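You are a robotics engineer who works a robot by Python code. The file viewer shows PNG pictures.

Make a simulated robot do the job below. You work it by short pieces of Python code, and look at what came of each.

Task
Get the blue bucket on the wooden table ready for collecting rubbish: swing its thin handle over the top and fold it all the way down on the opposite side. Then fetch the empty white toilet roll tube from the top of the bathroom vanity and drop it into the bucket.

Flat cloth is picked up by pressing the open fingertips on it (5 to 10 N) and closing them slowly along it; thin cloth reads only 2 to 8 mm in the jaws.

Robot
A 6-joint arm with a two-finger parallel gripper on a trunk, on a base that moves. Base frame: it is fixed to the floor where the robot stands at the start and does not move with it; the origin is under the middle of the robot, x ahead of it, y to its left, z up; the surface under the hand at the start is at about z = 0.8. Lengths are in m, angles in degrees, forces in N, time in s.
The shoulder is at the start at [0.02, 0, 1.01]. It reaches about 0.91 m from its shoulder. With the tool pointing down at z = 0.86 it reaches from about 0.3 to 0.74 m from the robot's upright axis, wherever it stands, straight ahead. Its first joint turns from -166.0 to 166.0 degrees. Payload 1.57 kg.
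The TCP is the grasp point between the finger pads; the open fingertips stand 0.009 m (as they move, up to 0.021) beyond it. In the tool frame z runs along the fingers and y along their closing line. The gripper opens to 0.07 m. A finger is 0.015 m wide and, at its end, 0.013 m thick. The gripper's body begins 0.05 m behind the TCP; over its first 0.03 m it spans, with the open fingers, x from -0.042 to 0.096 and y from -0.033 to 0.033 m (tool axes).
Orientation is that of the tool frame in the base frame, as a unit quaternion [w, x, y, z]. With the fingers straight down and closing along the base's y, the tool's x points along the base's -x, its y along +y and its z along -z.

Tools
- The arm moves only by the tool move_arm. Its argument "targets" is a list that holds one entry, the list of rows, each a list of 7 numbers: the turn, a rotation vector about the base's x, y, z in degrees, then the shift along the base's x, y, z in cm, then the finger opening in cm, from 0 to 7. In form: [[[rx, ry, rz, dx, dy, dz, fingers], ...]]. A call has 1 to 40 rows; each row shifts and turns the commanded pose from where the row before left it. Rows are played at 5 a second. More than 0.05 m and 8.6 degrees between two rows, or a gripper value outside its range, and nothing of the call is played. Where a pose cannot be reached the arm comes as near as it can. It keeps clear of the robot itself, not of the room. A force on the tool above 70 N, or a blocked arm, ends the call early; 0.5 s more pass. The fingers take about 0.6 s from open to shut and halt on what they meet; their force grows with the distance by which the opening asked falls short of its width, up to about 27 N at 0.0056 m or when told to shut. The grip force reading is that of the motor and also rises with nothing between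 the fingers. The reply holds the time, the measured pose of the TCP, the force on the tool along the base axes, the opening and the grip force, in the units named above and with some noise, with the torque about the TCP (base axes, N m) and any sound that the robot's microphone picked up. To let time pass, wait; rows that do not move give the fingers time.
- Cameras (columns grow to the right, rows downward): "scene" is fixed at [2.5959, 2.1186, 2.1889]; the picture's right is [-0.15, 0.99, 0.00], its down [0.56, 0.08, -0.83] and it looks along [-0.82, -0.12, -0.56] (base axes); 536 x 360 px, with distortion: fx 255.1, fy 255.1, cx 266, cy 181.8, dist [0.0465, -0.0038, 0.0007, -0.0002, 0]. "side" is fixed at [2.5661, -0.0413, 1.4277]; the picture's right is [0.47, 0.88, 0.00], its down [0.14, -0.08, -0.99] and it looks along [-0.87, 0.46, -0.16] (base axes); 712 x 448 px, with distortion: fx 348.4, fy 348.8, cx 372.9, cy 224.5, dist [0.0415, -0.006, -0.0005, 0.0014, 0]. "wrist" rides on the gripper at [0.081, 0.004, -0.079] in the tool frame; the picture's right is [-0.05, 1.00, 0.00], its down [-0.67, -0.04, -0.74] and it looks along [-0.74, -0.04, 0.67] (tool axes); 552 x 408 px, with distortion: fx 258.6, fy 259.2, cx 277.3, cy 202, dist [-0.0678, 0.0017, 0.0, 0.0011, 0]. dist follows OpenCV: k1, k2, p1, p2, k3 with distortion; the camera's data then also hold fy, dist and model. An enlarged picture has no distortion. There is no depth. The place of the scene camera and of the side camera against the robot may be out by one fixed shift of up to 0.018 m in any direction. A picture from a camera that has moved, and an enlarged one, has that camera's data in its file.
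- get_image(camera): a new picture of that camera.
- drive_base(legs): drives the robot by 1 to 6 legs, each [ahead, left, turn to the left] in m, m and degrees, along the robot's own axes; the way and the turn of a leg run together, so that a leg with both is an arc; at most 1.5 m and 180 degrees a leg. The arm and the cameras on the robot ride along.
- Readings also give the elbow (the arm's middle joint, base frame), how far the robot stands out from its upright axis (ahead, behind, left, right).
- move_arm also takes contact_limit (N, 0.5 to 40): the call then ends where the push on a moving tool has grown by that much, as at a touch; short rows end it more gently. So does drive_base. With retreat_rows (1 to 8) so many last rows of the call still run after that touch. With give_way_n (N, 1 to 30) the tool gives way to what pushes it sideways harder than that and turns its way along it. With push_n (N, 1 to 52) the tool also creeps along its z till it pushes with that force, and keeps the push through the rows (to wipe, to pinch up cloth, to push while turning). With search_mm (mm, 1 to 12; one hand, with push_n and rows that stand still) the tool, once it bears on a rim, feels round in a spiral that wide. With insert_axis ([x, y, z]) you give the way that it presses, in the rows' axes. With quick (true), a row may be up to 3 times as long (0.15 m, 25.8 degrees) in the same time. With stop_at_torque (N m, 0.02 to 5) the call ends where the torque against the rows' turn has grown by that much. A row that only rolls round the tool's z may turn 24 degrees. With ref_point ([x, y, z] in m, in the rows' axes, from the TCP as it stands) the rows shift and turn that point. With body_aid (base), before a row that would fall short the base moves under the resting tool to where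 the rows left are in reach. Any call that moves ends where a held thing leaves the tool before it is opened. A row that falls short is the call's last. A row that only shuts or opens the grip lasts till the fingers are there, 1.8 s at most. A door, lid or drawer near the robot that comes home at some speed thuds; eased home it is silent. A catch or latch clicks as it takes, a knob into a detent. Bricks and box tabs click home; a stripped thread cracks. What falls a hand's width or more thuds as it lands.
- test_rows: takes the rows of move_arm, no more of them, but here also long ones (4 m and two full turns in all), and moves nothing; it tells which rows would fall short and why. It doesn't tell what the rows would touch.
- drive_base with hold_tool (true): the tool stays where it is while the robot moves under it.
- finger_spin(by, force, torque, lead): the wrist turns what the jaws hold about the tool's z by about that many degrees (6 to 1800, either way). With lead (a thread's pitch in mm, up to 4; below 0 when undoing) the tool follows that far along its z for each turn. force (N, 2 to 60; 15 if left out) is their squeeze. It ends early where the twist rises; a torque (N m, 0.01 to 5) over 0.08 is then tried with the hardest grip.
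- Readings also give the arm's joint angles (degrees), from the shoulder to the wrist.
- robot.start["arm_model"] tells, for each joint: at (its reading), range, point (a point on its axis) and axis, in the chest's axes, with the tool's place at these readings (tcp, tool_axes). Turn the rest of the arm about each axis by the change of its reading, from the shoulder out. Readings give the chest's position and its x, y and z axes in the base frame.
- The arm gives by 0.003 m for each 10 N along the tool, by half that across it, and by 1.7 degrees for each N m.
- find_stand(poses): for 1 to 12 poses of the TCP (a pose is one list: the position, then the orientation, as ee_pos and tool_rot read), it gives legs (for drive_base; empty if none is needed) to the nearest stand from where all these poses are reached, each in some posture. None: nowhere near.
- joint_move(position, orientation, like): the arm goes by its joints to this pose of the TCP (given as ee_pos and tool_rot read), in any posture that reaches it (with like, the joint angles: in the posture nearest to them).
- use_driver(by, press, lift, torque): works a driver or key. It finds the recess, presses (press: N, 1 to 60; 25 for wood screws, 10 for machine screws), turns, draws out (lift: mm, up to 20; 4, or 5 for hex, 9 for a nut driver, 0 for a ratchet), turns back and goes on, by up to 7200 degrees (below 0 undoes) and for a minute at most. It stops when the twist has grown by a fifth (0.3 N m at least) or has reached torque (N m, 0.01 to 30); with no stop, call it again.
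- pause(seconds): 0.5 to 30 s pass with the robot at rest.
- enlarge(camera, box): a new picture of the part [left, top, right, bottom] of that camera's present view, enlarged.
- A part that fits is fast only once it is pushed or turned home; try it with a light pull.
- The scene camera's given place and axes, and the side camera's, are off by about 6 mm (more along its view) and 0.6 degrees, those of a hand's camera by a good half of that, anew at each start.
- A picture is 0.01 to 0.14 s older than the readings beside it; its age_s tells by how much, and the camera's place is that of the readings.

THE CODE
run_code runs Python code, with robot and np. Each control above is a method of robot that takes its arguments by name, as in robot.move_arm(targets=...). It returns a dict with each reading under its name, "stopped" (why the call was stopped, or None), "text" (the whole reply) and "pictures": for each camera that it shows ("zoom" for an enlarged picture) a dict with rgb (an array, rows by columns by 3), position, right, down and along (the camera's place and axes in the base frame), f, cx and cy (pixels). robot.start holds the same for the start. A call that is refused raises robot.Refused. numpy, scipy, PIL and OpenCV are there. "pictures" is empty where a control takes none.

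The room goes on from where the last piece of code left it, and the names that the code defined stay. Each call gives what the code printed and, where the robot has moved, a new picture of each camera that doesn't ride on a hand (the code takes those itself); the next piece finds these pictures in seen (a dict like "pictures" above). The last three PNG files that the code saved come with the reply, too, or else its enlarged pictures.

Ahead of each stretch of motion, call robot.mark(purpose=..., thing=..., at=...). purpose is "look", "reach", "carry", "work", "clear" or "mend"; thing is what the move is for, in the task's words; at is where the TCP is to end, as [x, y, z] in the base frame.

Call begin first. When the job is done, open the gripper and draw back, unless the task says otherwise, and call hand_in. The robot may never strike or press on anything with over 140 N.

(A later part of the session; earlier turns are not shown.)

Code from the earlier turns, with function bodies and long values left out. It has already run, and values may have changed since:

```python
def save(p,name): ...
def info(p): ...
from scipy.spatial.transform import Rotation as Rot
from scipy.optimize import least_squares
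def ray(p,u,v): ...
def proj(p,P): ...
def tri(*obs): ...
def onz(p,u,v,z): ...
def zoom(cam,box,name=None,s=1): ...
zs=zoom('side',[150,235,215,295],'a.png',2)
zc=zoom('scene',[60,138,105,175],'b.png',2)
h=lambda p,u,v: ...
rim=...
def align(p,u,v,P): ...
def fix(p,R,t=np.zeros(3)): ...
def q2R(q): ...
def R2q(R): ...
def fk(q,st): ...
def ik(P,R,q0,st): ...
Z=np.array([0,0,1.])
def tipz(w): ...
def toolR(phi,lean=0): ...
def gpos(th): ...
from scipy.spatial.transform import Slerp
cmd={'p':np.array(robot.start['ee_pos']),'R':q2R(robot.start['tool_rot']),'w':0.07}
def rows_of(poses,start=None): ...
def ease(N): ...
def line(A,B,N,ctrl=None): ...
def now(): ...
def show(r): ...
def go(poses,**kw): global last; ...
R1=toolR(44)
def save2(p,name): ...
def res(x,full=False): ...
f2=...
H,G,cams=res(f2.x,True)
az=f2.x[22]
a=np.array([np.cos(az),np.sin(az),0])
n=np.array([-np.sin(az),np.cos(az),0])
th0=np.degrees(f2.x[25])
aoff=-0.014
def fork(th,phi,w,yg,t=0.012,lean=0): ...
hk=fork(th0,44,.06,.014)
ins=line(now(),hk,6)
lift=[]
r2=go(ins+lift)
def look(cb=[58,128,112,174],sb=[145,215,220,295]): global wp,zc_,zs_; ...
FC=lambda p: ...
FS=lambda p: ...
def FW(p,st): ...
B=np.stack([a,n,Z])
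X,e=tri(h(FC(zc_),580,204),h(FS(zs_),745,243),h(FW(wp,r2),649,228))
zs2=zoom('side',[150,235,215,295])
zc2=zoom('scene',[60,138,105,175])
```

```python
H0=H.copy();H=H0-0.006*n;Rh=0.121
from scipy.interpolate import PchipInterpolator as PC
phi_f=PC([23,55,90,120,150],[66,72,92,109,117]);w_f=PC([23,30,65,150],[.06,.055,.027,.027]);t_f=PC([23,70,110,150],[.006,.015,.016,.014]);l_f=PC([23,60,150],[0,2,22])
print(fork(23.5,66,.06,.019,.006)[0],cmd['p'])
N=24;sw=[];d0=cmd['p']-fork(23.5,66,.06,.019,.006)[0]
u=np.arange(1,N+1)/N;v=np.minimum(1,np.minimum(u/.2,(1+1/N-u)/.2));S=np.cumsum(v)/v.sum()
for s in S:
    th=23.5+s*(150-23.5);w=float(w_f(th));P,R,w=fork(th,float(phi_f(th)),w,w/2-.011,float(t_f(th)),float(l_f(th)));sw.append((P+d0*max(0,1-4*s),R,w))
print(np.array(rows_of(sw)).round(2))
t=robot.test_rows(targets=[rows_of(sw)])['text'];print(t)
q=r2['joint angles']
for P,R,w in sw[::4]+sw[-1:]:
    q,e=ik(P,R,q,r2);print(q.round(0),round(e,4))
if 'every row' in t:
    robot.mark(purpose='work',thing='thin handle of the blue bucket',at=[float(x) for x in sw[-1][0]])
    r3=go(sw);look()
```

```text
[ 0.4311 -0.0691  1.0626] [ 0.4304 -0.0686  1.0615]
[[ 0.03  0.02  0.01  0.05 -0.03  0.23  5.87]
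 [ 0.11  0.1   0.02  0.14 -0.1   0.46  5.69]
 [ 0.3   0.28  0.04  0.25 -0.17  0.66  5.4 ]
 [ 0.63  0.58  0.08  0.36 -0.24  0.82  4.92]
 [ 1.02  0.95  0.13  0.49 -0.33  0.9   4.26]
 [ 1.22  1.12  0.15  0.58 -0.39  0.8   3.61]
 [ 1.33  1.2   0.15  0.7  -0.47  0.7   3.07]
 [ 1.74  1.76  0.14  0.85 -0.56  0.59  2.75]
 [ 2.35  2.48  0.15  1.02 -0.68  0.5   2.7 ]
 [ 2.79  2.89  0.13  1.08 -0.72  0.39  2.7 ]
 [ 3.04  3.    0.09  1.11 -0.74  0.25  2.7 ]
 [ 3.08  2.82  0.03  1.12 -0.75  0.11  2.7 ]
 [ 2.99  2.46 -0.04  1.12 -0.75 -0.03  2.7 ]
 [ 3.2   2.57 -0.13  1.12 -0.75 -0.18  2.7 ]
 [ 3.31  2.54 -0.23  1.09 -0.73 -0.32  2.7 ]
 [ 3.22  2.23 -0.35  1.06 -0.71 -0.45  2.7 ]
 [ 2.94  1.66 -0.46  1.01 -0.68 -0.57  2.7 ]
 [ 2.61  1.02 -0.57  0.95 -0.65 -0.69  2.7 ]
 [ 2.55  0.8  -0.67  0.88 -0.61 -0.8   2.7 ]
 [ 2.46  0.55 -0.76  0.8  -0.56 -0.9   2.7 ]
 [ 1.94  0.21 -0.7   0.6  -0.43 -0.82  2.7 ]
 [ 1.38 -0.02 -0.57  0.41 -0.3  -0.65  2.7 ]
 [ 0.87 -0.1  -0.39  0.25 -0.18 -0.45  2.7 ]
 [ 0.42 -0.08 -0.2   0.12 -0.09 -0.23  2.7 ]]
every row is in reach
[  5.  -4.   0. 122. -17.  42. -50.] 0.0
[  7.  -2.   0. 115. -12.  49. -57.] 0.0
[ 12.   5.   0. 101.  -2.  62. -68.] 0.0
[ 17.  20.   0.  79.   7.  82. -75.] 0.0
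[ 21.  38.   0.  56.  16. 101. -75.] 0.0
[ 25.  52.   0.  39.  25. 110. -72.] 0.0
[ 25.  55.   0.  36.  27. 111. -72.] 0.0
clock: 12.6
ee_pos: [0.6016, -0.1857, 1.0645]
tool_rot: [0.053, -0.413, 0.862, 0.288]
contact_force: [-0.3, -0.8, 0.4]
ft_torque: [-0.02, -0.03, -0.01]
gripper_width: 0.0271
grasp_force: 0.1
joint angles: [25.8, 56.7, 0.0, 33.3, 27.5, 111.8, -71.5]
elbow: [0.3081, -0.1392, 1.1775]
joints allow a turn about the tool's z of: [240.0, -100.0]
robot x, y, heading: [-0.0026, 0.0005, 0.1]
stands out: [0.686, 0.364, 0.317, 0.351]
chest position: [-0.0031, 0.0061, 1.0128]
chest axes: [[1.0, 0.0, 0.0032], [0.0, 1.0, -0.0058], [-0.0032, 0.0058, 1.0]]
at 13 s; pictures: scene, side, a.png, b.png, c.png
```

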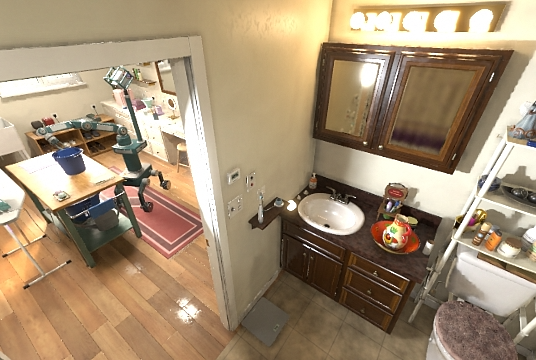

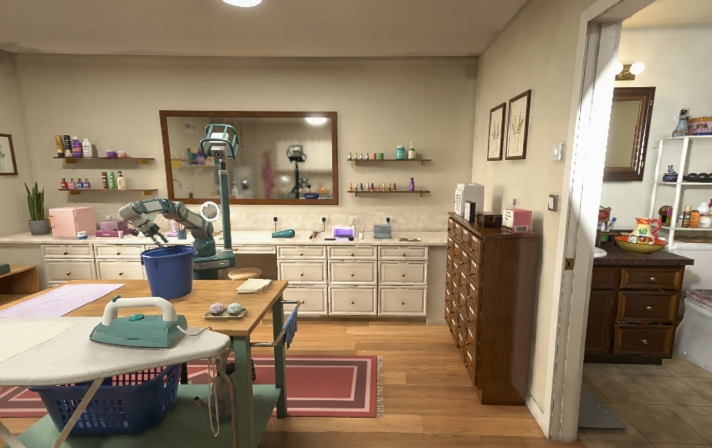

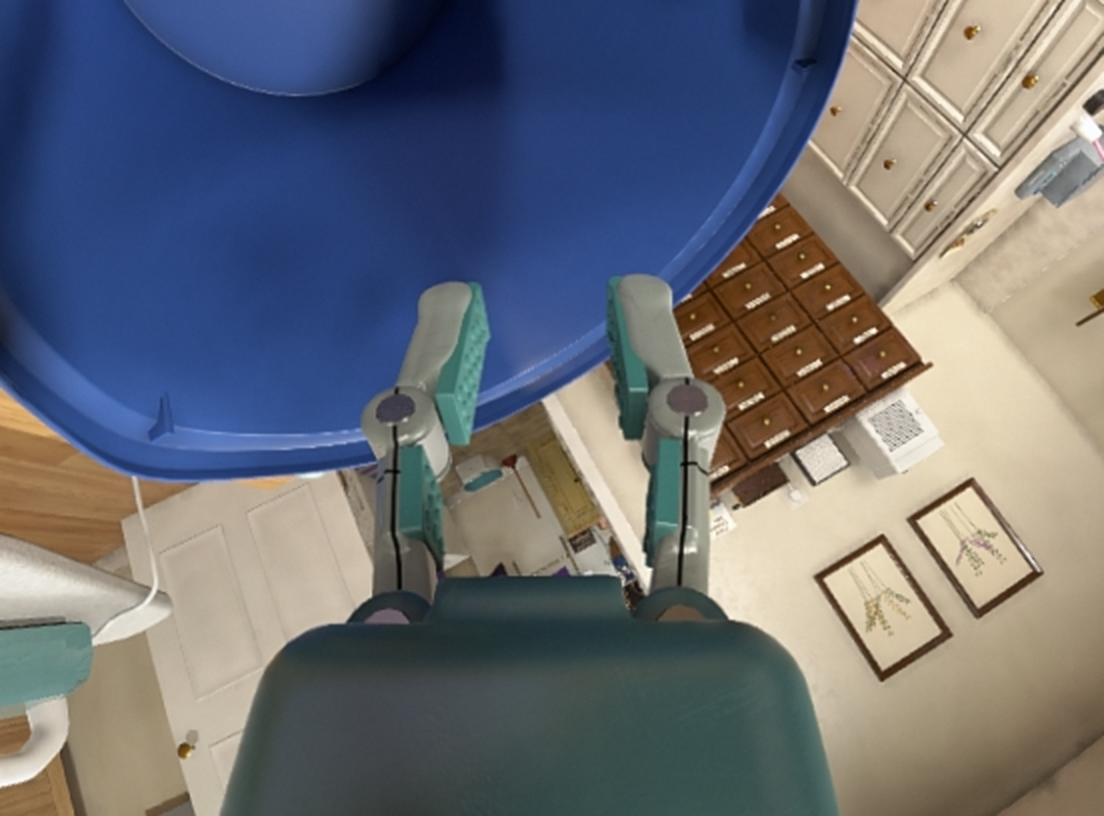

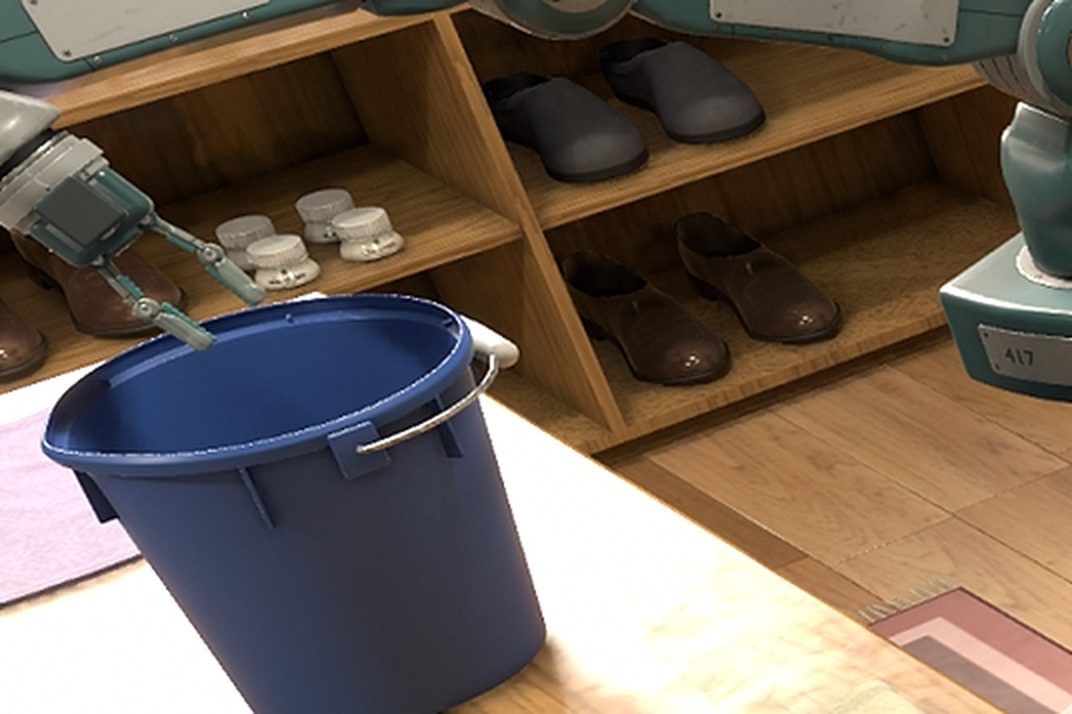

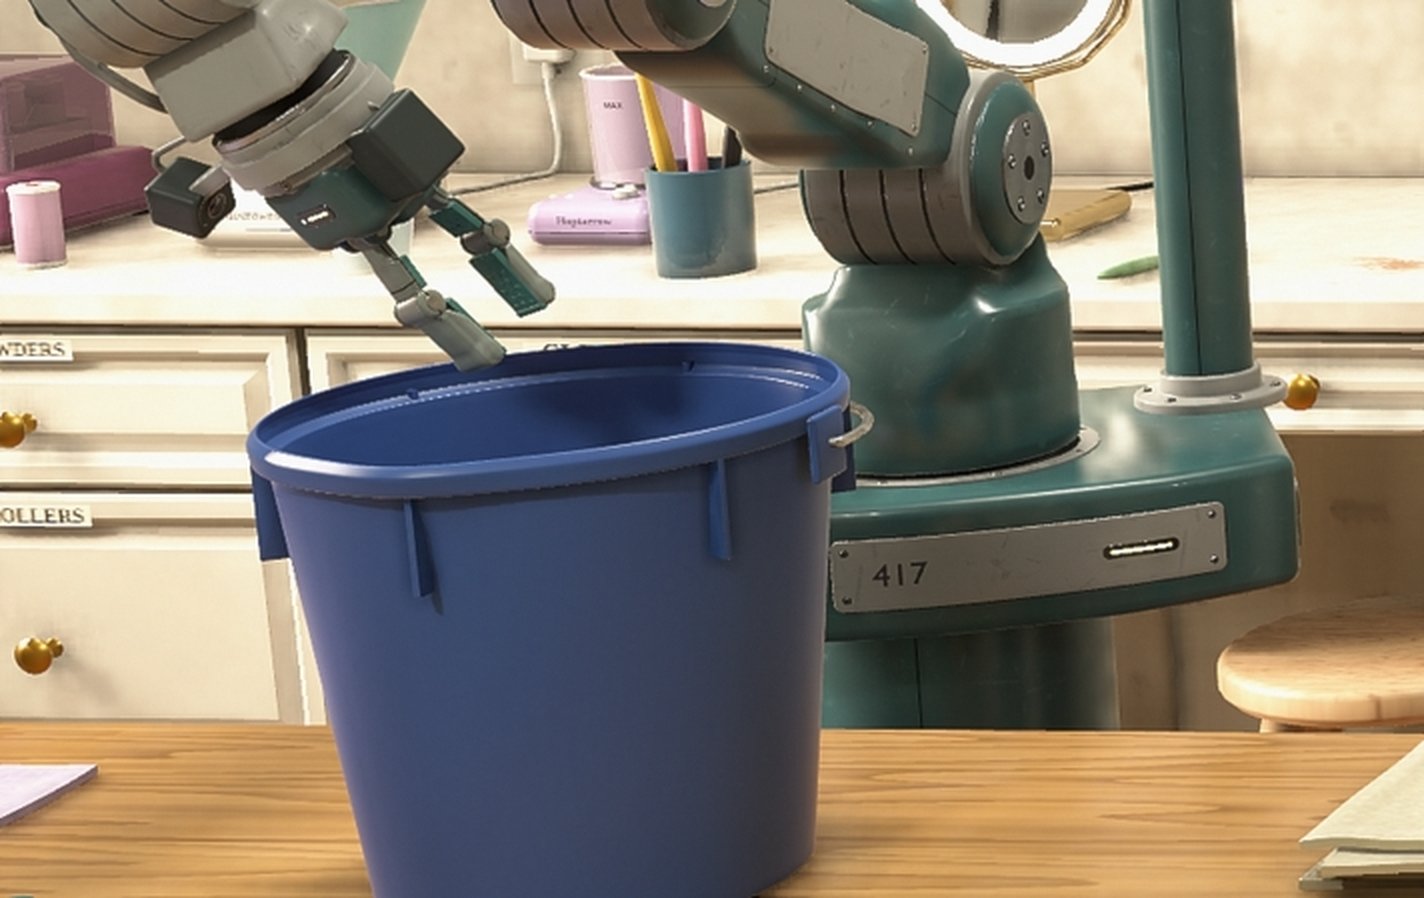

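```python
X,e=tri(h(FC(zc_),362,451),h(FS(zs_),835,442));print('hinge',B@(X-H0),e)
R3=q2R(r3['tool_rot'])
for c_,s_ in (((256,304),(531,312)),((213,339),(488,355))):
    X,e=tri(h(FC(zc_),*c_),h(FS(zs_),*s_));print('tip',R3.inv().apply(X-r3['ee_pos']),e)
w3p=wp
zs3=zoom('side',[136,240,201,300],'a.png',2);zc3=zoom('scene',[47,143,92,180],'b.png',2)
```

```text
hinge [ 0.1283 -0.0959 -0.    ] [0.0003417009670887706, 0.0003417009670889953]
tip [0.001  0.016  0.0197] [0.00029897700775498765, 0.00029897700775472034]
tip [ 0.0001 -0.016   0.0182] [7.746709918134102e-05, 7.74670991807763e-05]
at 13 s; pictures: a.png, b.png
```

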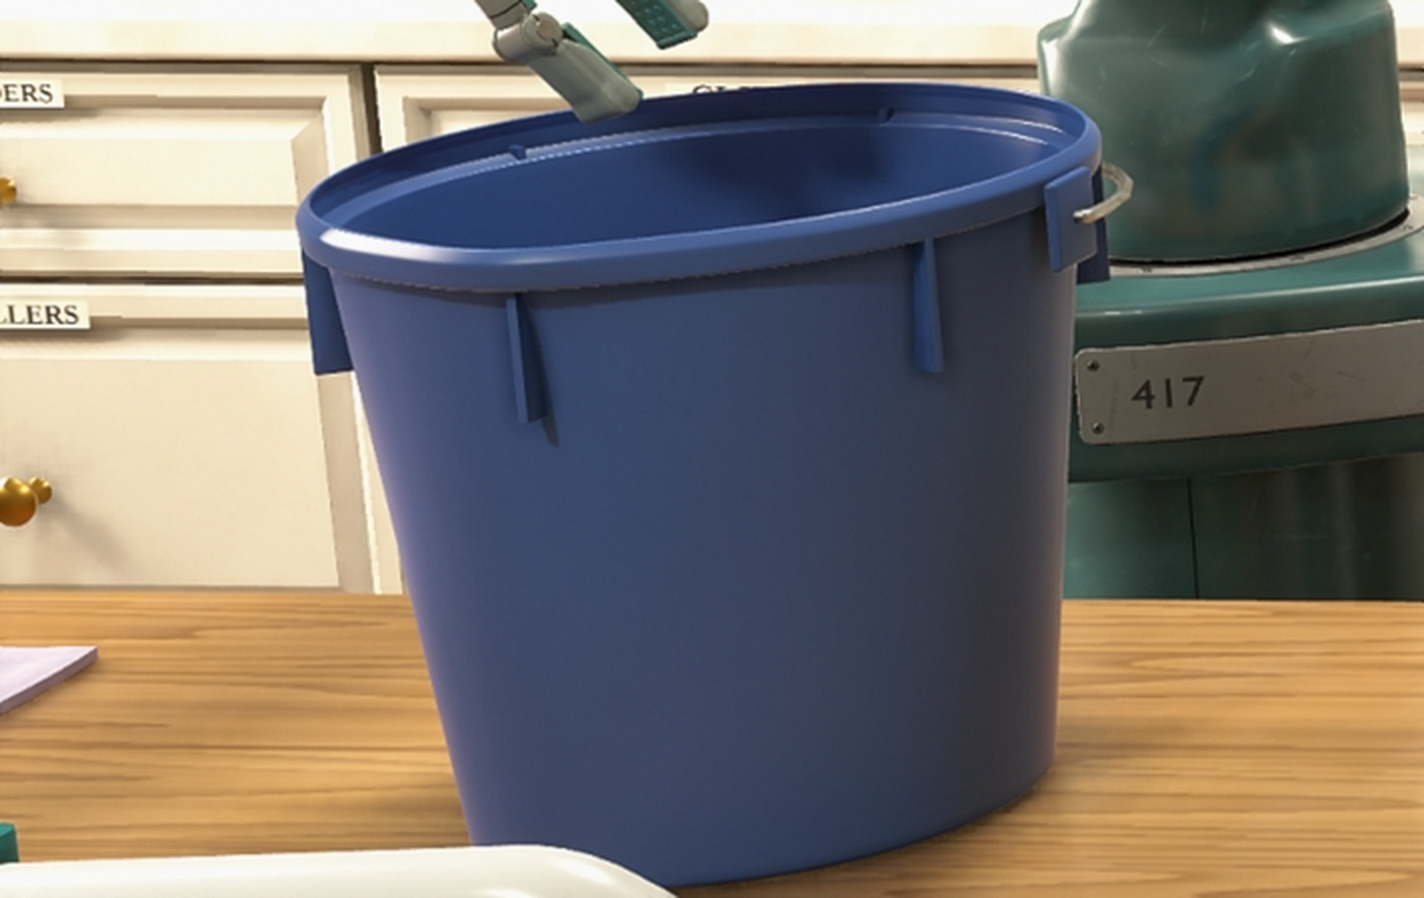

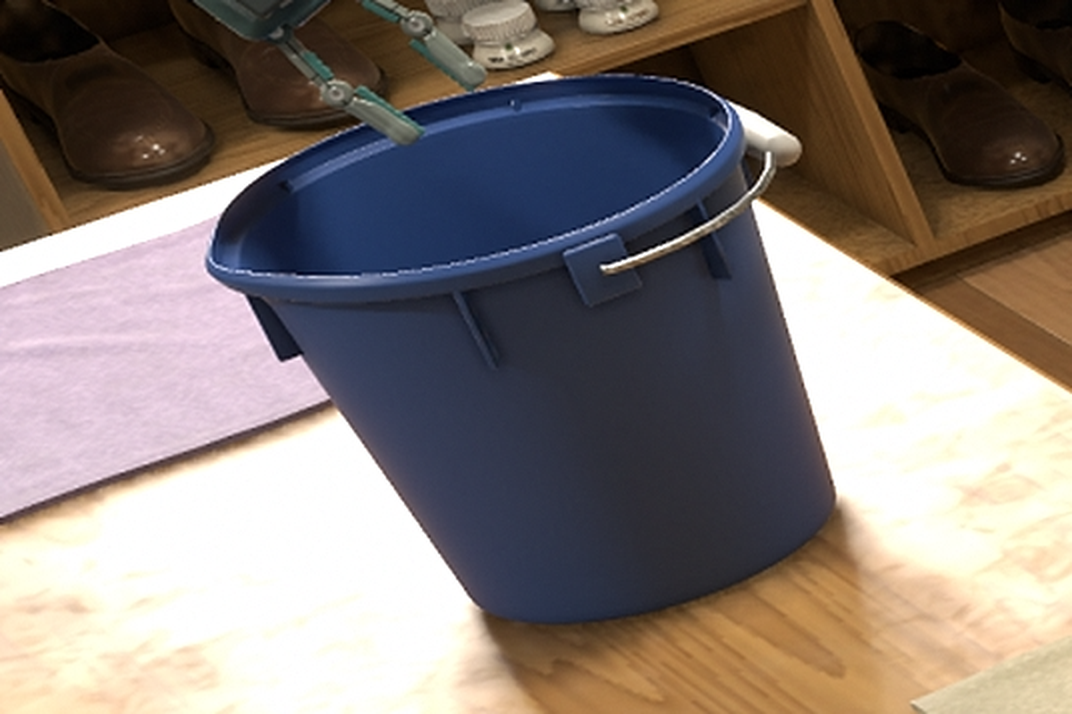

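```python
F0=[((572,292),(1020,220)),((465,381),(870,362)),((277,362),(491,400)),((692,304),(1061,281)),((531,124),(544,147))]
F3=[((605,269),(1079,217)),((494,366),(933,372)),((281,359),(526,422)),((723,278),(1108,280)),((516,104),(518,152))]
A0=np.array([tri(h(FC(zc),*c),h(FS(zs),*s))[0] for c,s in F0]);A3=np.array([tri(h(FC(zc3),*c),h(FS(zs3),*s))[0] for c,s in F3])
print((A0-H0)@B.T,(A3-H0)@B.T)
def pose_from(A3):
    s=least_squares(lambda x:(Rot.from_euler('z',x[2]).apply(A0-H0)+H0+[x[0],x[1],0]-A3).ravel(),[0,0,0]);print(B@np.r_[s.x[:2],0],np.degrees(s.x[2]),np.abs(s.fun).max());return s.x
x3=pose_from(A3)
az0=az;a0=a.copy();n0=n.copy()
def setb(Hn,azn):
    global H,az,a,n
    H=Hn;az=azn;a=np.array([np.cos(az),np.sin(az),0]);n=np.array([-np.sin(az),np.cos(az),0])
setb(H0+[x3[0],x3[1],0],az0+x3[2]);H3=H.copy();az3=az;Rh=0.1205
for th in (-6,-3,0): print(th,proj(FC(zc3),gpos(th)+.041*a)*2+.5)
print(proj(FC(zc),H0+Rh*(n0*np.cos(.055)-Z*.055)+.041*a0)*2+.5)
```

```text
[[ 0.1187  0.0014  0.0001]
 [ 0.0965 -0.0551 -0.0363]
 [ 0.0008 -0.1127 -0.0359]
 [ 0.0995  0.0531 -0.0348]
 [-0.0946  0.0543  0.009 ]] [[ 0.1275 -0.0962  0.0001]
 [ 0.1124 -0.1549 -0.0361]
 [ 0.0254 -0.2237 -0.0348]
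 [ 0.1034 -0.0476 -0.0344]
 [-0.0903 -0.0688  0.0102]]
[ 0.0104 -0.1118  0.    ] 6.836867117971554 0.001138468510661239
-6 [[787.4893 160.899 ]]
-3 [[783.6411 149.8268]]
0 [[779.1121 138.9387]]
[[765.8425 179.7531]]
at 13 s; pictures: none, as the robot has not moved
```

```python
aoff=-0.014
hk=fork(-3,48,.05,.0085,.0155)
pre=(hk[0]-hk[1].apply([0,0,.03]),hk[1],.05)
def curve(A,Bp,N,c1,c2,rot_end=1.0,w_end=1.0,rot_start=0.0,w_start=0.0,S=None):
    sl=Slerp([0,1],Rot.concatenate([A[1],Bp[1]]));out=[];sm=lambda x:(lambda y:y*y*(3-2*y))(min(1,max(0,x)))
    for i,s in enumerate(ease(N) if S is None else S):
        u=(i+1)/N;P=(1-s)**3*A[0]+3*s*(1-s)**2*c1+3*s*s*(1-s)*c2+s**3*Bp[0];k=sm((u-w_start)/(w_end-w_start))
        out.append((P,sl(sm((u-rot_start)/(rot_end-rot_start))),A[2]*(1-k)+Bp[2]*k))
    return out
back=curve(now(),hk,22,cmd['p']+.08*n+.015*Z,hk[0]-hk[1].apply([0,0,.115]),rot_end=.7,w_end=.5)
def clear_rim(poses):
    t=np.linspace(0,2*np.pi,360)[:,None];C=H+.017*Z+.114*(np.cos(t)*a+np.sin(t)*n);Gs=gpos(-3)+np.linspace(-.04,.04,41)[:,None]*a
    for P,R,w in poses:
        F=P+R.apply([[x,sg*(w/2+y),tipz(w)-z] for x in(-.0075,.0075) for sg in(-1,1) for y in(0,.013) for z in (0,.005,.01,.015,.02,.03)])
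        print((B@(P-H)).round(3),round(w,3),'rim',round(np.linalg.norm(F[:,None]-C,axis=2).min()-.003,4),'grip',round(np.linalg.norm(F[:,None]-Gs,axis=2).min()-.0105,4))
clear_rim(back);rr=np.array(rows_of(back));print(np.linalg.norm(rr[:,:3],axis=1).max())
print(robot.test_rows(targets=[rows_of(back)])['text'])
setb(H0,az0);q=r3['joint angles']
for th,ph,l in [(100,120,0),(104,124,0),(104,124,10)]:
    P,R,w=fork(th,ph,.02,0,.01,l);q,e=ik(P,R,q,r3);print(q.round(0),e)
setb(H3,az3)
```

```text
[-0.027 -0.002  0.065] 0.028 rim 0.0754 grip 0.0967
[-0.027  0.002  0.066] 0.029 rim 0.0771 grip 0.093
[-0.028  0.008  0.067] 0.031 rim 0.0714 grip 0.0872
[-0.029  0.017  0.068] 0.034 rim 0.0639 grip 0.0798
[-0.03   0.029  0.07 ] 0.037 rim 0.0549 grip 0.0712
[-0.031  0.042  0.071] 0.04 rim 0.0452 grip 0.0621
[-0.032  0.056  0.073] 0.043 rim 0.0361 grip 0.0536
[-0.033  0.071  0.073] 0.046 rim 0.0294 grip 0.0465
[-0.034  0.086  0.073] 0.048 rim 0.0268 grip 0.0415
[-0.034  0.1    0.072] 0.049 rim 0.0278 grip 0.0387
[-0.034  0.113  0.07 ] 0.05 rim 0.0288 grip 0.0375
[-0.034  0.123  0.066] 0.05 rim 0.0299 grip 0.0366
[-0.034  0.131  0.061] 0.05 rim 0.0311 grip 0.035
[-0.033  0.136  0.055] 0.05 rim 0.0316 grip 0.0313
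[-0.032  0.138  0.047] 0.05 rim 0.0313 grip 0.0263
[-0.032  0.136  0.038] 0.05 rim 0.0229 grip 0.0202
[-0.031  0.133  0.029] 0.05 rim 0.0147 grip 0.0134
[-0.03   0.128  0.02 ] 0.05 rim 0.0103 grip 0.0075
[-0.029  0.122  0.012] 0.05 rim 0.0092 grip 0.0054
[-0.028  0.117  0.006] 0.05 rim 0.0087 grip 0.006
[-0.028  0.114  0.002] 0.05 rim 0.0095 grip 0.0061
[-0.028  0.112  0.   ] 0.05 rim 0.0089 grip 0.006
6.998146712566098
every row is in reach
[ 18.  38.   0.  55.   9. 115. -72.] 0.0041609308251913425
[ 18.  39.   0.  55.  10. 115. -72.] 0.017639562100611007
[ 21.  39.   0.  54.  19. 115. -71.] 0.006728306178395832
at 13 s; pictures: scene, side
```

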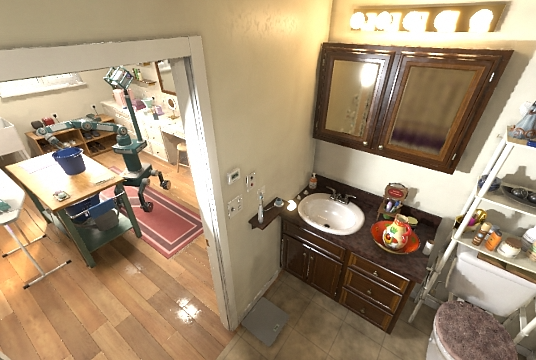

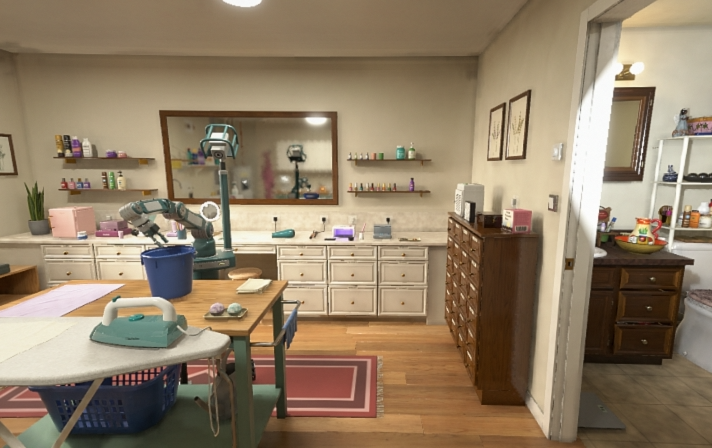

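```python
aoff=-0.018
hk=fork(-3,48,.05,.0085,.016,15)
back=curve(now(),hk,22,cmd['p']+.08*n+.015*Z,hk[0]-toolR(46).apply([0,0,.115]),rot_end=.7,w_end=.5)
clear_rim(back[-8:])
t=robot.test_rows(targets=[rows_of(back)])['text'];print(t)
if 'every row' in t:
    robot.mark(purpose='mend',thing='thin handle of the blue bucket',at=[float(x) for x in hk[0]])
    r4=go(back);print(cmd['p']);look([47,135,100,178],[136,228,206,298])
```

```text
[-0.036  0.138  0.045] 0.05 rim 0.0288 grip 0.0247
[-0.035  0.137  0.037] 0.05 rim 0.0205 grip 0.0189
[-0.035  0.133  0.028] 0.05 rim 0.0128 grip 0.0125
[-0.034  0.128  0.019] 0.05 rim 0.0094 grip 0.0073
[-0.033  0.122  0.012] 0.05 rim 0.0082 grip 0.006
[-0.032  0.117  0.005] 0.05 rim 0.0077 grip 0.0061
[-0.032  0.113  0.001] 0.05 rim 0.0077 grip 0.0061
[-0.032  0.111 -0.   ] 0.05 rim 0.0073 grip 0.006
every row is in reach
clock: 17.5
ee_pos: [0.5047, -0.1272, 0.9984]
tool_rot: [0.288, -0.526, 0.764, -0.237]
contact_force: [0.1, 0.7, -0.5]
ft_torque: [0.01, 0.01, -0.03]
gripper_width: 0.0497
grasp_force: 0.1
joint angles: [19.1, 9.9, 0.0, 125.6, 79.3, 10.1, -163.3]
elbow: [0.1121, -0.0312, 1.358]
joints allow a turn about the tool's z of: [340.0, -10.0]
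robot x, y, heading: [-0.0026, 0.0005, 0.1]
stands out: [0.542, 0.364, 0.318, 0.322]
chest position: [-0.0037, 0.0072, 1.0136]
chest axes: [[1.0, 0.0, 0.0039], [0.0, 1.0, -0.0065], [-0.0039, 0.0065, 1.0]]
[ 0.5031 -0.1253  0.9997]
at 17 s; pictures: scene, side, a.png, b.png, c.png
```

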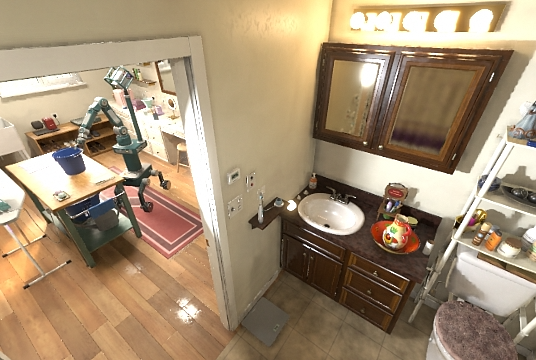

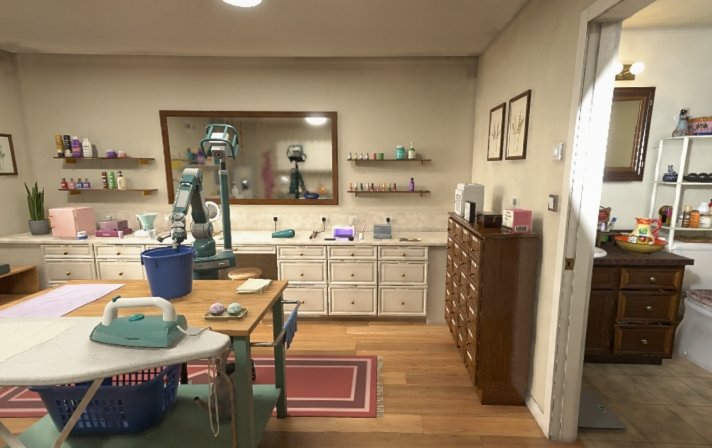

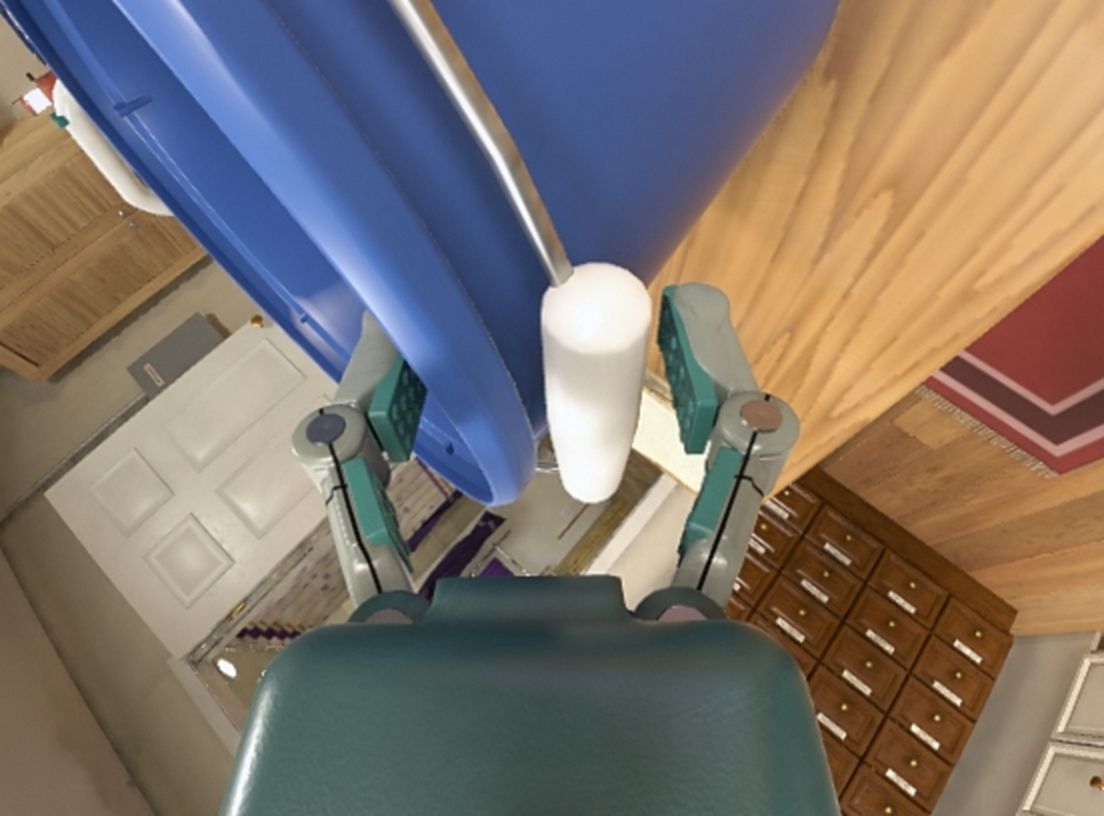

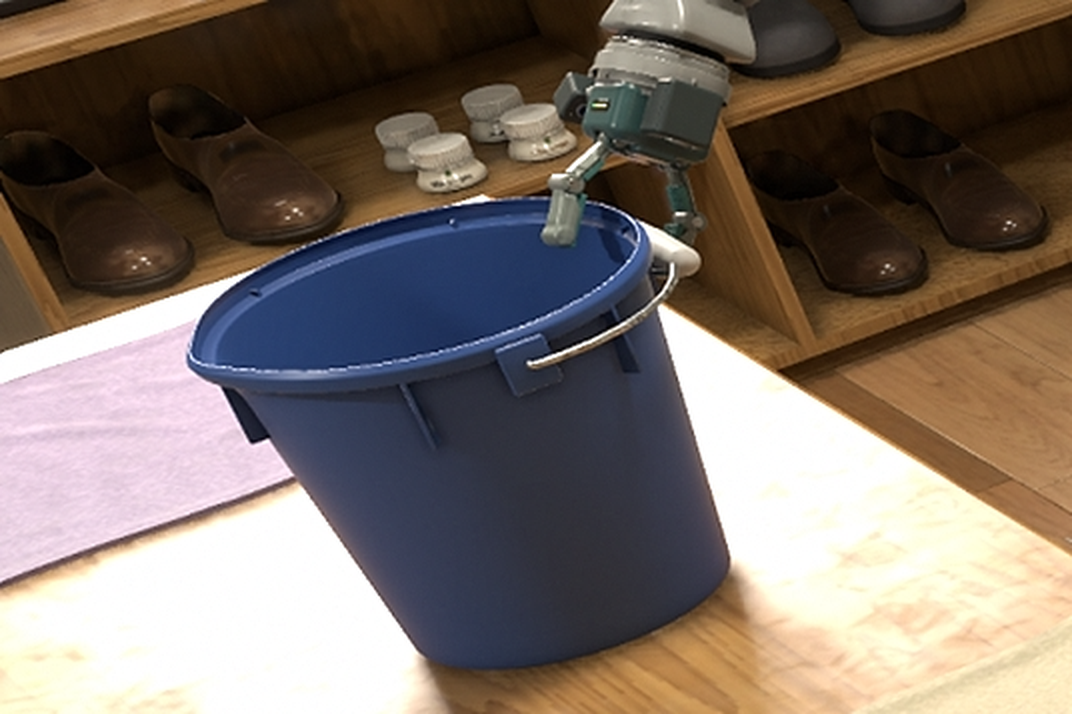

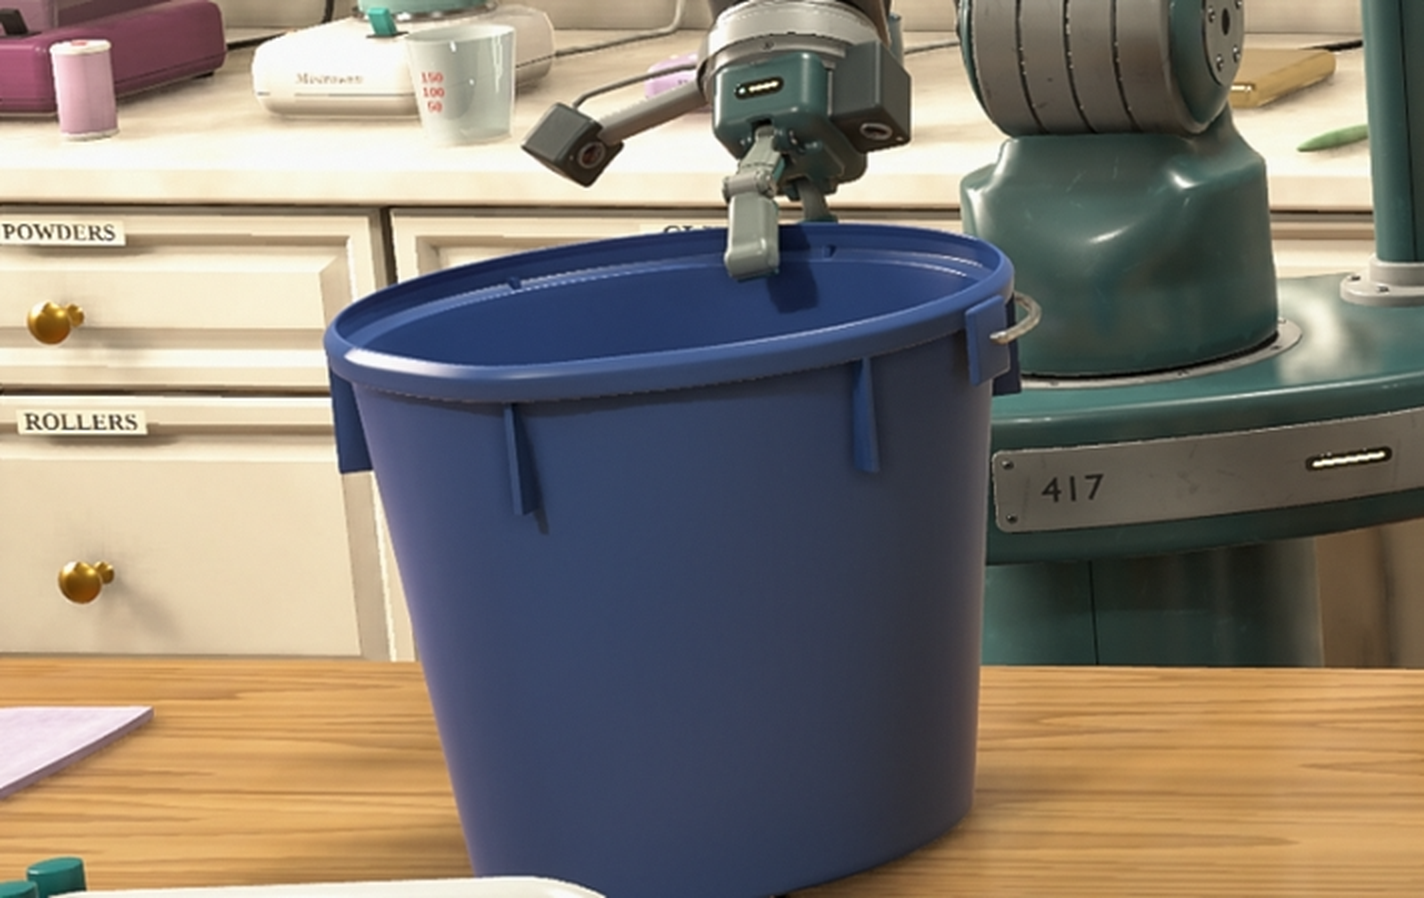

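```python
def Bn(): return np.stack([a,n,Z])
def intool(X,st): return q2R(st['tool_rot']).inv().apply(X-np.array(st['ee_pos']))
X,e=tri(h(FC(zc_),531,364),h(FS(zs_),998,339));print('hinge',Bn()@(X-H),e)
X,e=tri(h(FC(zc_),686,262),h(FW(wp,r4),590,480));print('grip+',Bn()@(X-H),e,intool(X,r4))
for s in (-.043,-.018,.041): print(s,proj(FW(wp,r4),gpos(-3)+s*a)*2+.5,intool(gpos(-3)+s*a,r4))
R4=q2R(r4['tool_rot']);print(proj(FW(wp,r4),r4['ee_pos']+R4.apply([[.0075,.025,tipz(.05)],[-.0075,.025,tipz(.05)]]))*2+.5,tipz(.05))
print(np.degrees((R4*cmd['R'].inv()).as_rotvec()))
print(robot.pause(seconds=0.5)['text'][:200]) if False else None
```

```text
hinge [0.1191 0.0017 0.0003] [0.0004850218912847625, 0.000485021891284961]
grip+ [ 0.0431  0.1213 -0.0055] [0.0006426577178861614, 0.0006426577178863396] [-0.0609  0.0095  0.0128]
-0.043 [[591.3255 296.6576]] [ 0.0226  0.0094 -0.0081]
-0.018 [[589.8777 374.8637]] [-0.0016  0.0094 -0.0017]
0.041 [[587.9589 472.4554]] [-0.0586  0.0093  0.0135]
[[659.102  282.808 ]
 [653.0951 336.2378]] 0.016412427197242497
[ 0.0021  0.3152 -0.0865]
at 17 s; pictures: none, as the robot has not moved
```

```python
bias=np.array(r4['ee_pos'])-cmd['p'];print(bias)
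def forkc(*A,**K):
    P,R,w=fork(*A,**K);return (P-bias,R,w)
aoff=-0.0195
print(forkc(-3,48,.05,.0094,.0185,15)[0]-cmd['p'])
phi_f=PC([-3,15,25,45],[48,62.5,63,62]);w_f=PC([-3,24,45],[.05,.05,.027])
up=[forkc(-3,48,.05,.012,.018,15),forkc(-3,48,.05,.0145,.0175,15)]
for s in ease(14):
    th=-3+48*s;ph=float(phi_f(th));w=float(w_f(th))
    up.append(forkc(th,ph,w,w/2-.0105,.0175-.0105*np.radians(51-(ph-th)),15))
tp=.0175-.0105*np.radians(51-17)
P,R,_=forkc(45,62,.021,0,tp,15);up.append((P,R,0.0));up.append((P,R,0.0))
print(np.array(rows_of(up)).round(2))
t=robot.test_rows(targets=[rows_of(up)])['text'];print(t)
if 'every row' in t:
    robot.mark(purpose='work',thing='thin handle of the blue bucket',at=[float(x) for x in P])
    r5=go(up);print(cmd['p']);look([47,135,100,178],[136,228,206,298])
```

```text
[ 0.0016 -0.0019 -0.0013]
[0.0001 0.0001 0.0001]
[[ 0.   -0.    0.    0.14 -0.07  0.22  5.  ]
 [ 0.    0.    0.    0.13 -0.08  0.2   5.  ]
 [ 0.4   0.8  -0.    0.01 -0.    0.13  5.  ]
 [ 1.09  2.17  0.    0.03 -0.01  0.36  5.  ]
 [ 1.53  3.05  0.    0.06 -0.03  0.55  5.  ]
 [ 1.64  3.27 -0.    0.1  -0.05  0.73  5.  ]
 [ 1.32  2.64  0.    0.14 -0.08  0.89  5.  ]
 [ 0.55  1.1   0.    0.19 -0.12  1.03  5.  ]
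 [ 0.15  0.3   0.    0.26 -0.16  1.09  5.  ]
 [ 0.04  0.08 -0.    0.32 -0.19  1.06  4.97]
 [-0.03 -0.06  0.    0.23 -0.16  0.98  4.65]
 [-0.07 -0.14 -0.    0.16 -0.13  0.84  4.14]
 [-0.1  -0.21  0.    0.13 -0.11  0.66  3.59]
 [-0.11 -0.23  0.    0.12 -0.09  0.48  3.12]
 [-0.09 -0.18  0.    0.09 -0.07  0.29  2.81]
 [-0.04 -0.07 -0.    0.03 -0.02  0.1   2.7 ]
 [ 0.    0.    0.   -0.26  0.12 -0.1   0.  ]
 [ 0.    0.    0.    0.    0.    0.    0.  ]]
every row is in reach
clock: 21.2
ee_pos: [0.5228, -0.1404, 1.094]
tool_rot: [0.232, -0.532, 0.803, -0.135]
contact_force: [-0.1, -0.6, 0.1]
ft_torque: [-0.01, 0.05, 0.06]
gripper_width: 0.0194
grasp_force: 27.1
joint angles: [20.5, 9.0, 0.0, 104.9, 19.7, 39.1, -99.9]
elbow: [0.1096, -0.0357, 1.3614]
joints allow a turn about the tool's z of: [270.0, -70.0]
robot x, y, heading: [-0.0026, 0.0005, 0.1]
stands out: [0.554, 0.364, 0.317, 0.322]
chest position: [-0.0036, 0.0071, 1.0136]
chest axes: [[1.0, 0.0, 0.0038], [0.0, 1.0, -0.0064], [-0.0038, 0.0064, 1.0]]
[ 0.5219 -0.138   1.0945]
at 21 s; pictures: scene, side, a.png, b.png, c.png
```

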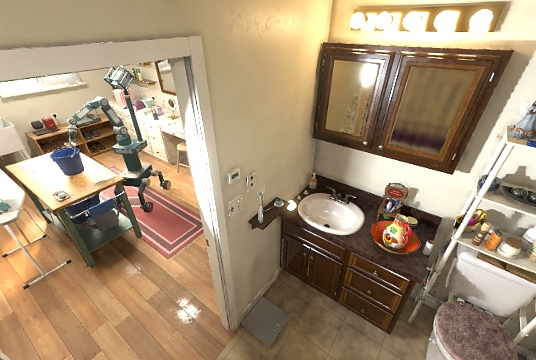

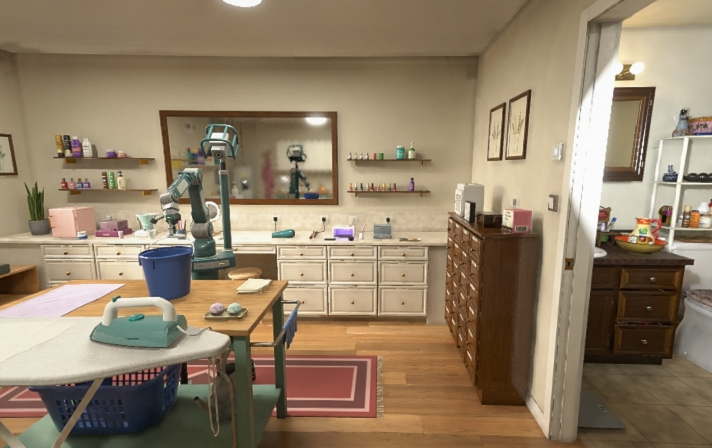

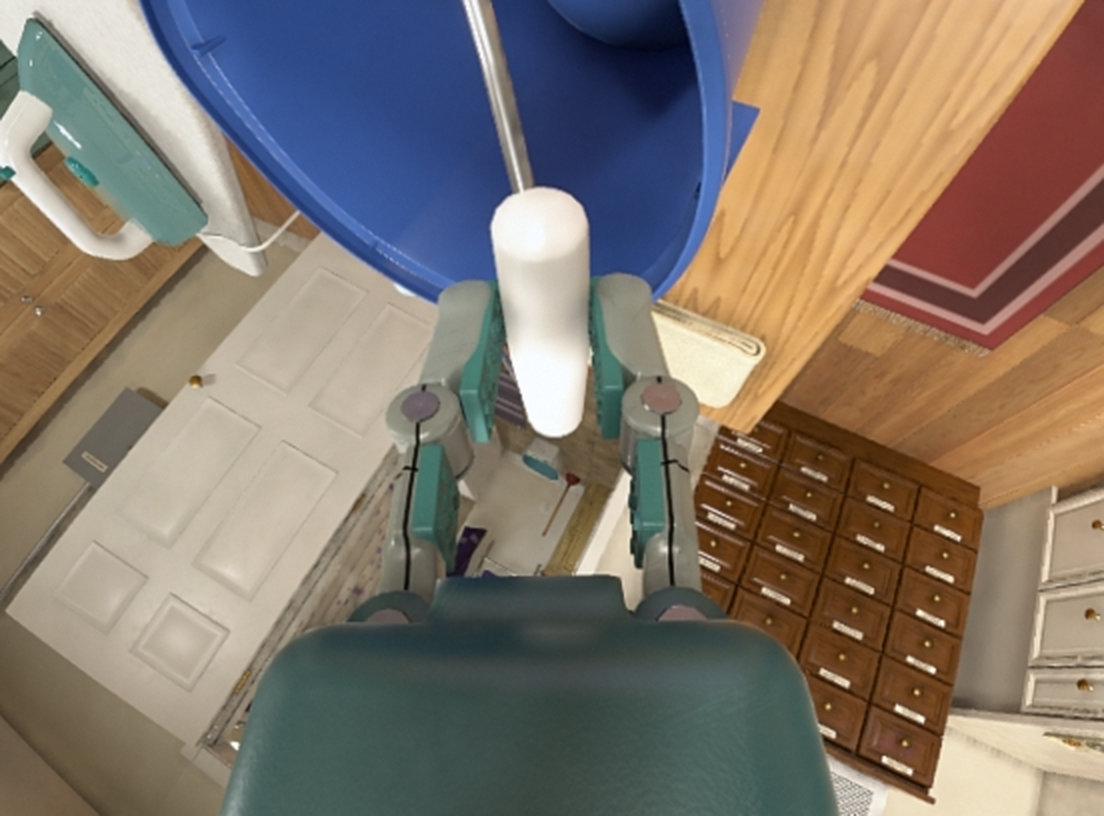

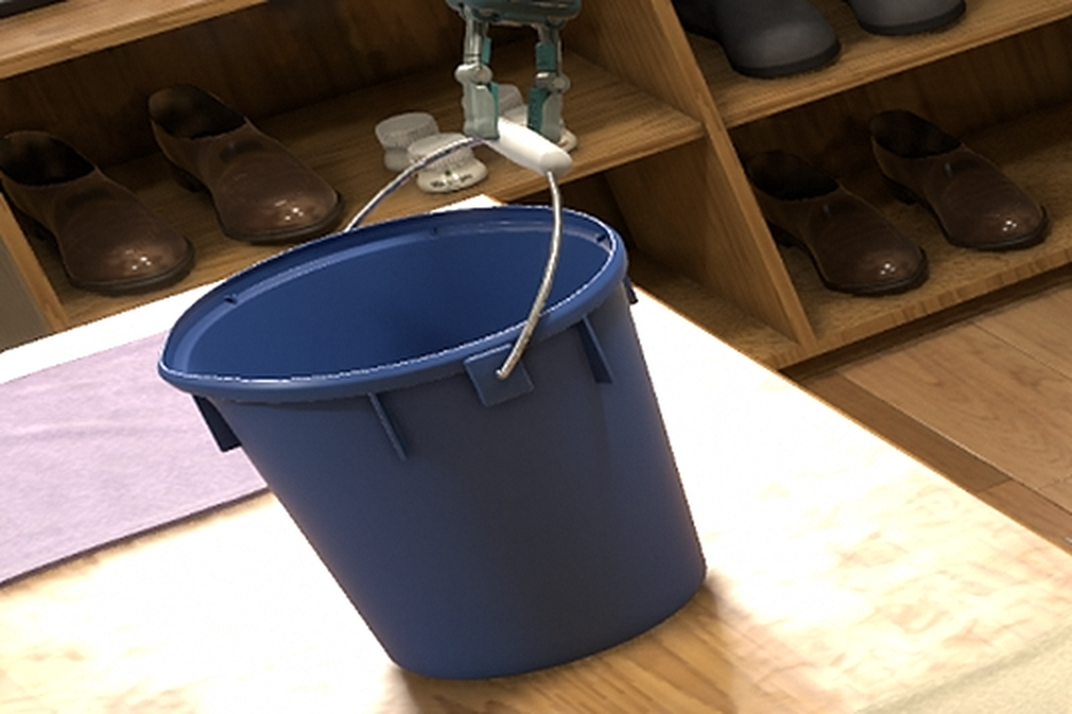

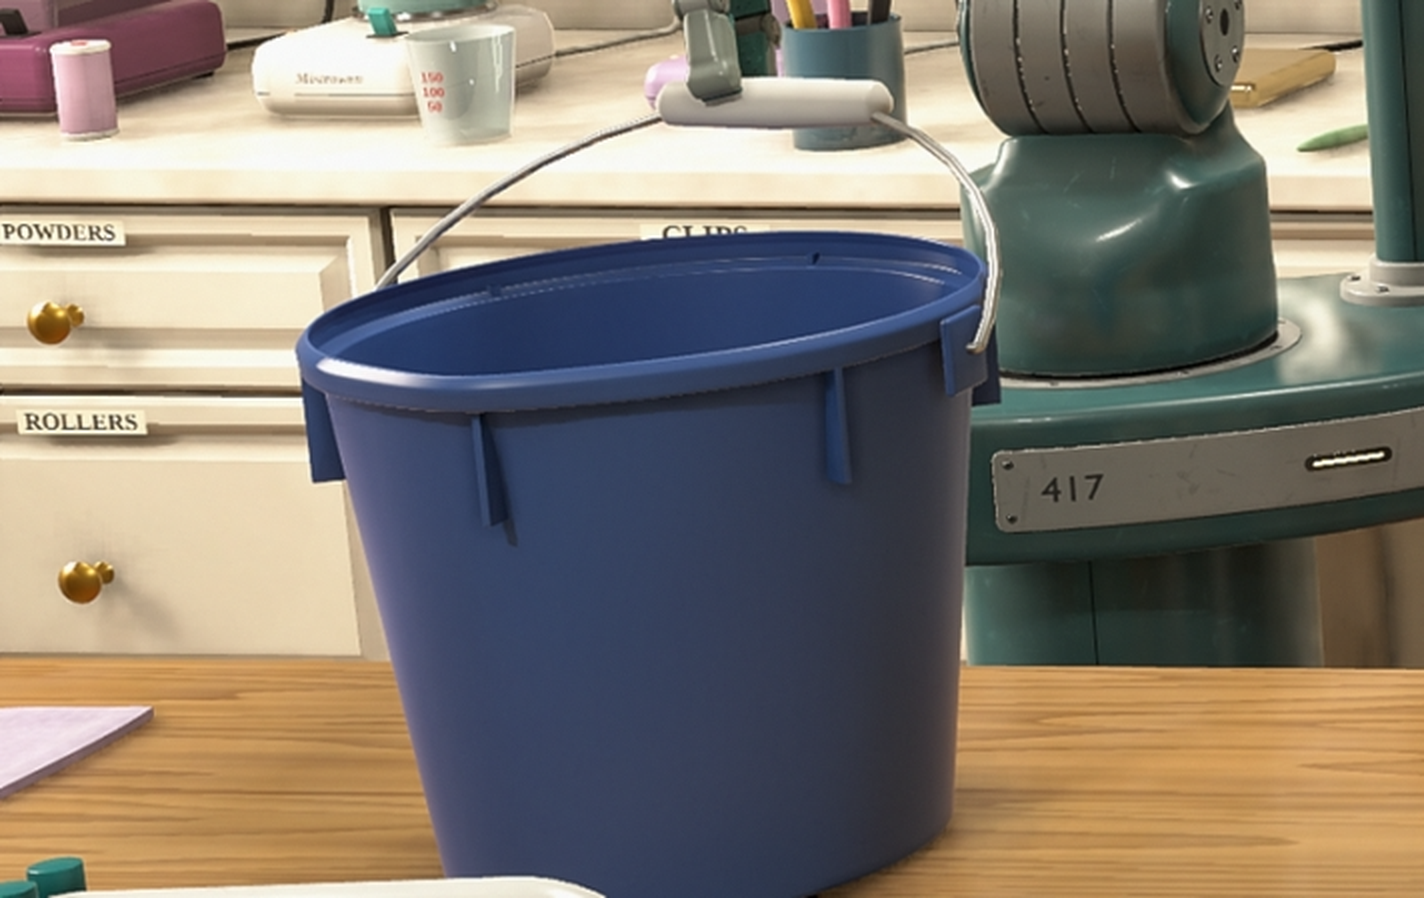

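```python
F5=[((502,376),(973,348)),((404,458),(841,483)),((222,450),(491,525)),((606,382),(999,403)),((434,231),(494,291))]
A5=np.array([tri(h(FC(zc_),*c),h(FS(zs_),*s))[0] for c,s in F5]);print((A5-H0)@B.T)
x5=pose_from(A5);setb(H0+[x5[0],x5[1],0],az0+x5[2])
Gp,e=tri(h(FC(zc_),557,162),h(FS(zs_),880,100),h(FW(wp,r5),555,412));print('grip+',Bn()@(Gp-H),e,intool(Gp,r5))
Gm,e=tri(h(FS(zs_),667,103),h(FW(wp,r5),539,225));print('grip-',Bn()@(Gm-H),e,intool(Gm,r5))
z1=zoom('side',[163,223,186,242],'a.png',2);z2=zoom('scene',[64,134,80,147],'b.png',2);z3=zoom('wrist',[215,85,335,225],'c.png',2)
```

```text
[[ 0.1288 -0.1116 -0.    ]
 [ 0.1116 -0.1705 -0.0361]
 [ 0.0247 -0.2378 -0.0343]
 [ 0.1038 -0.0619 -0.0347]
 [-0.0899 -0.0801  0.0093]]
[ 0.0106 -0.1253  0.    ] 6.015875690371181 0.0015436395102570444
grip+ [0.0406 0.0945 0.0771] [6.75492812296817e-05, 0.0007525119417565935, 0.0007738042739140347] [-0.0562 -0.0005  0.0351]
grip- [-0.0427  0.0944  0.0772] [0.0008613231357947052, 0.0008613231357946543] [0.0241 0.0004 0.013 ]
at 21 s; pictures: a.png, b.png, c.png
```

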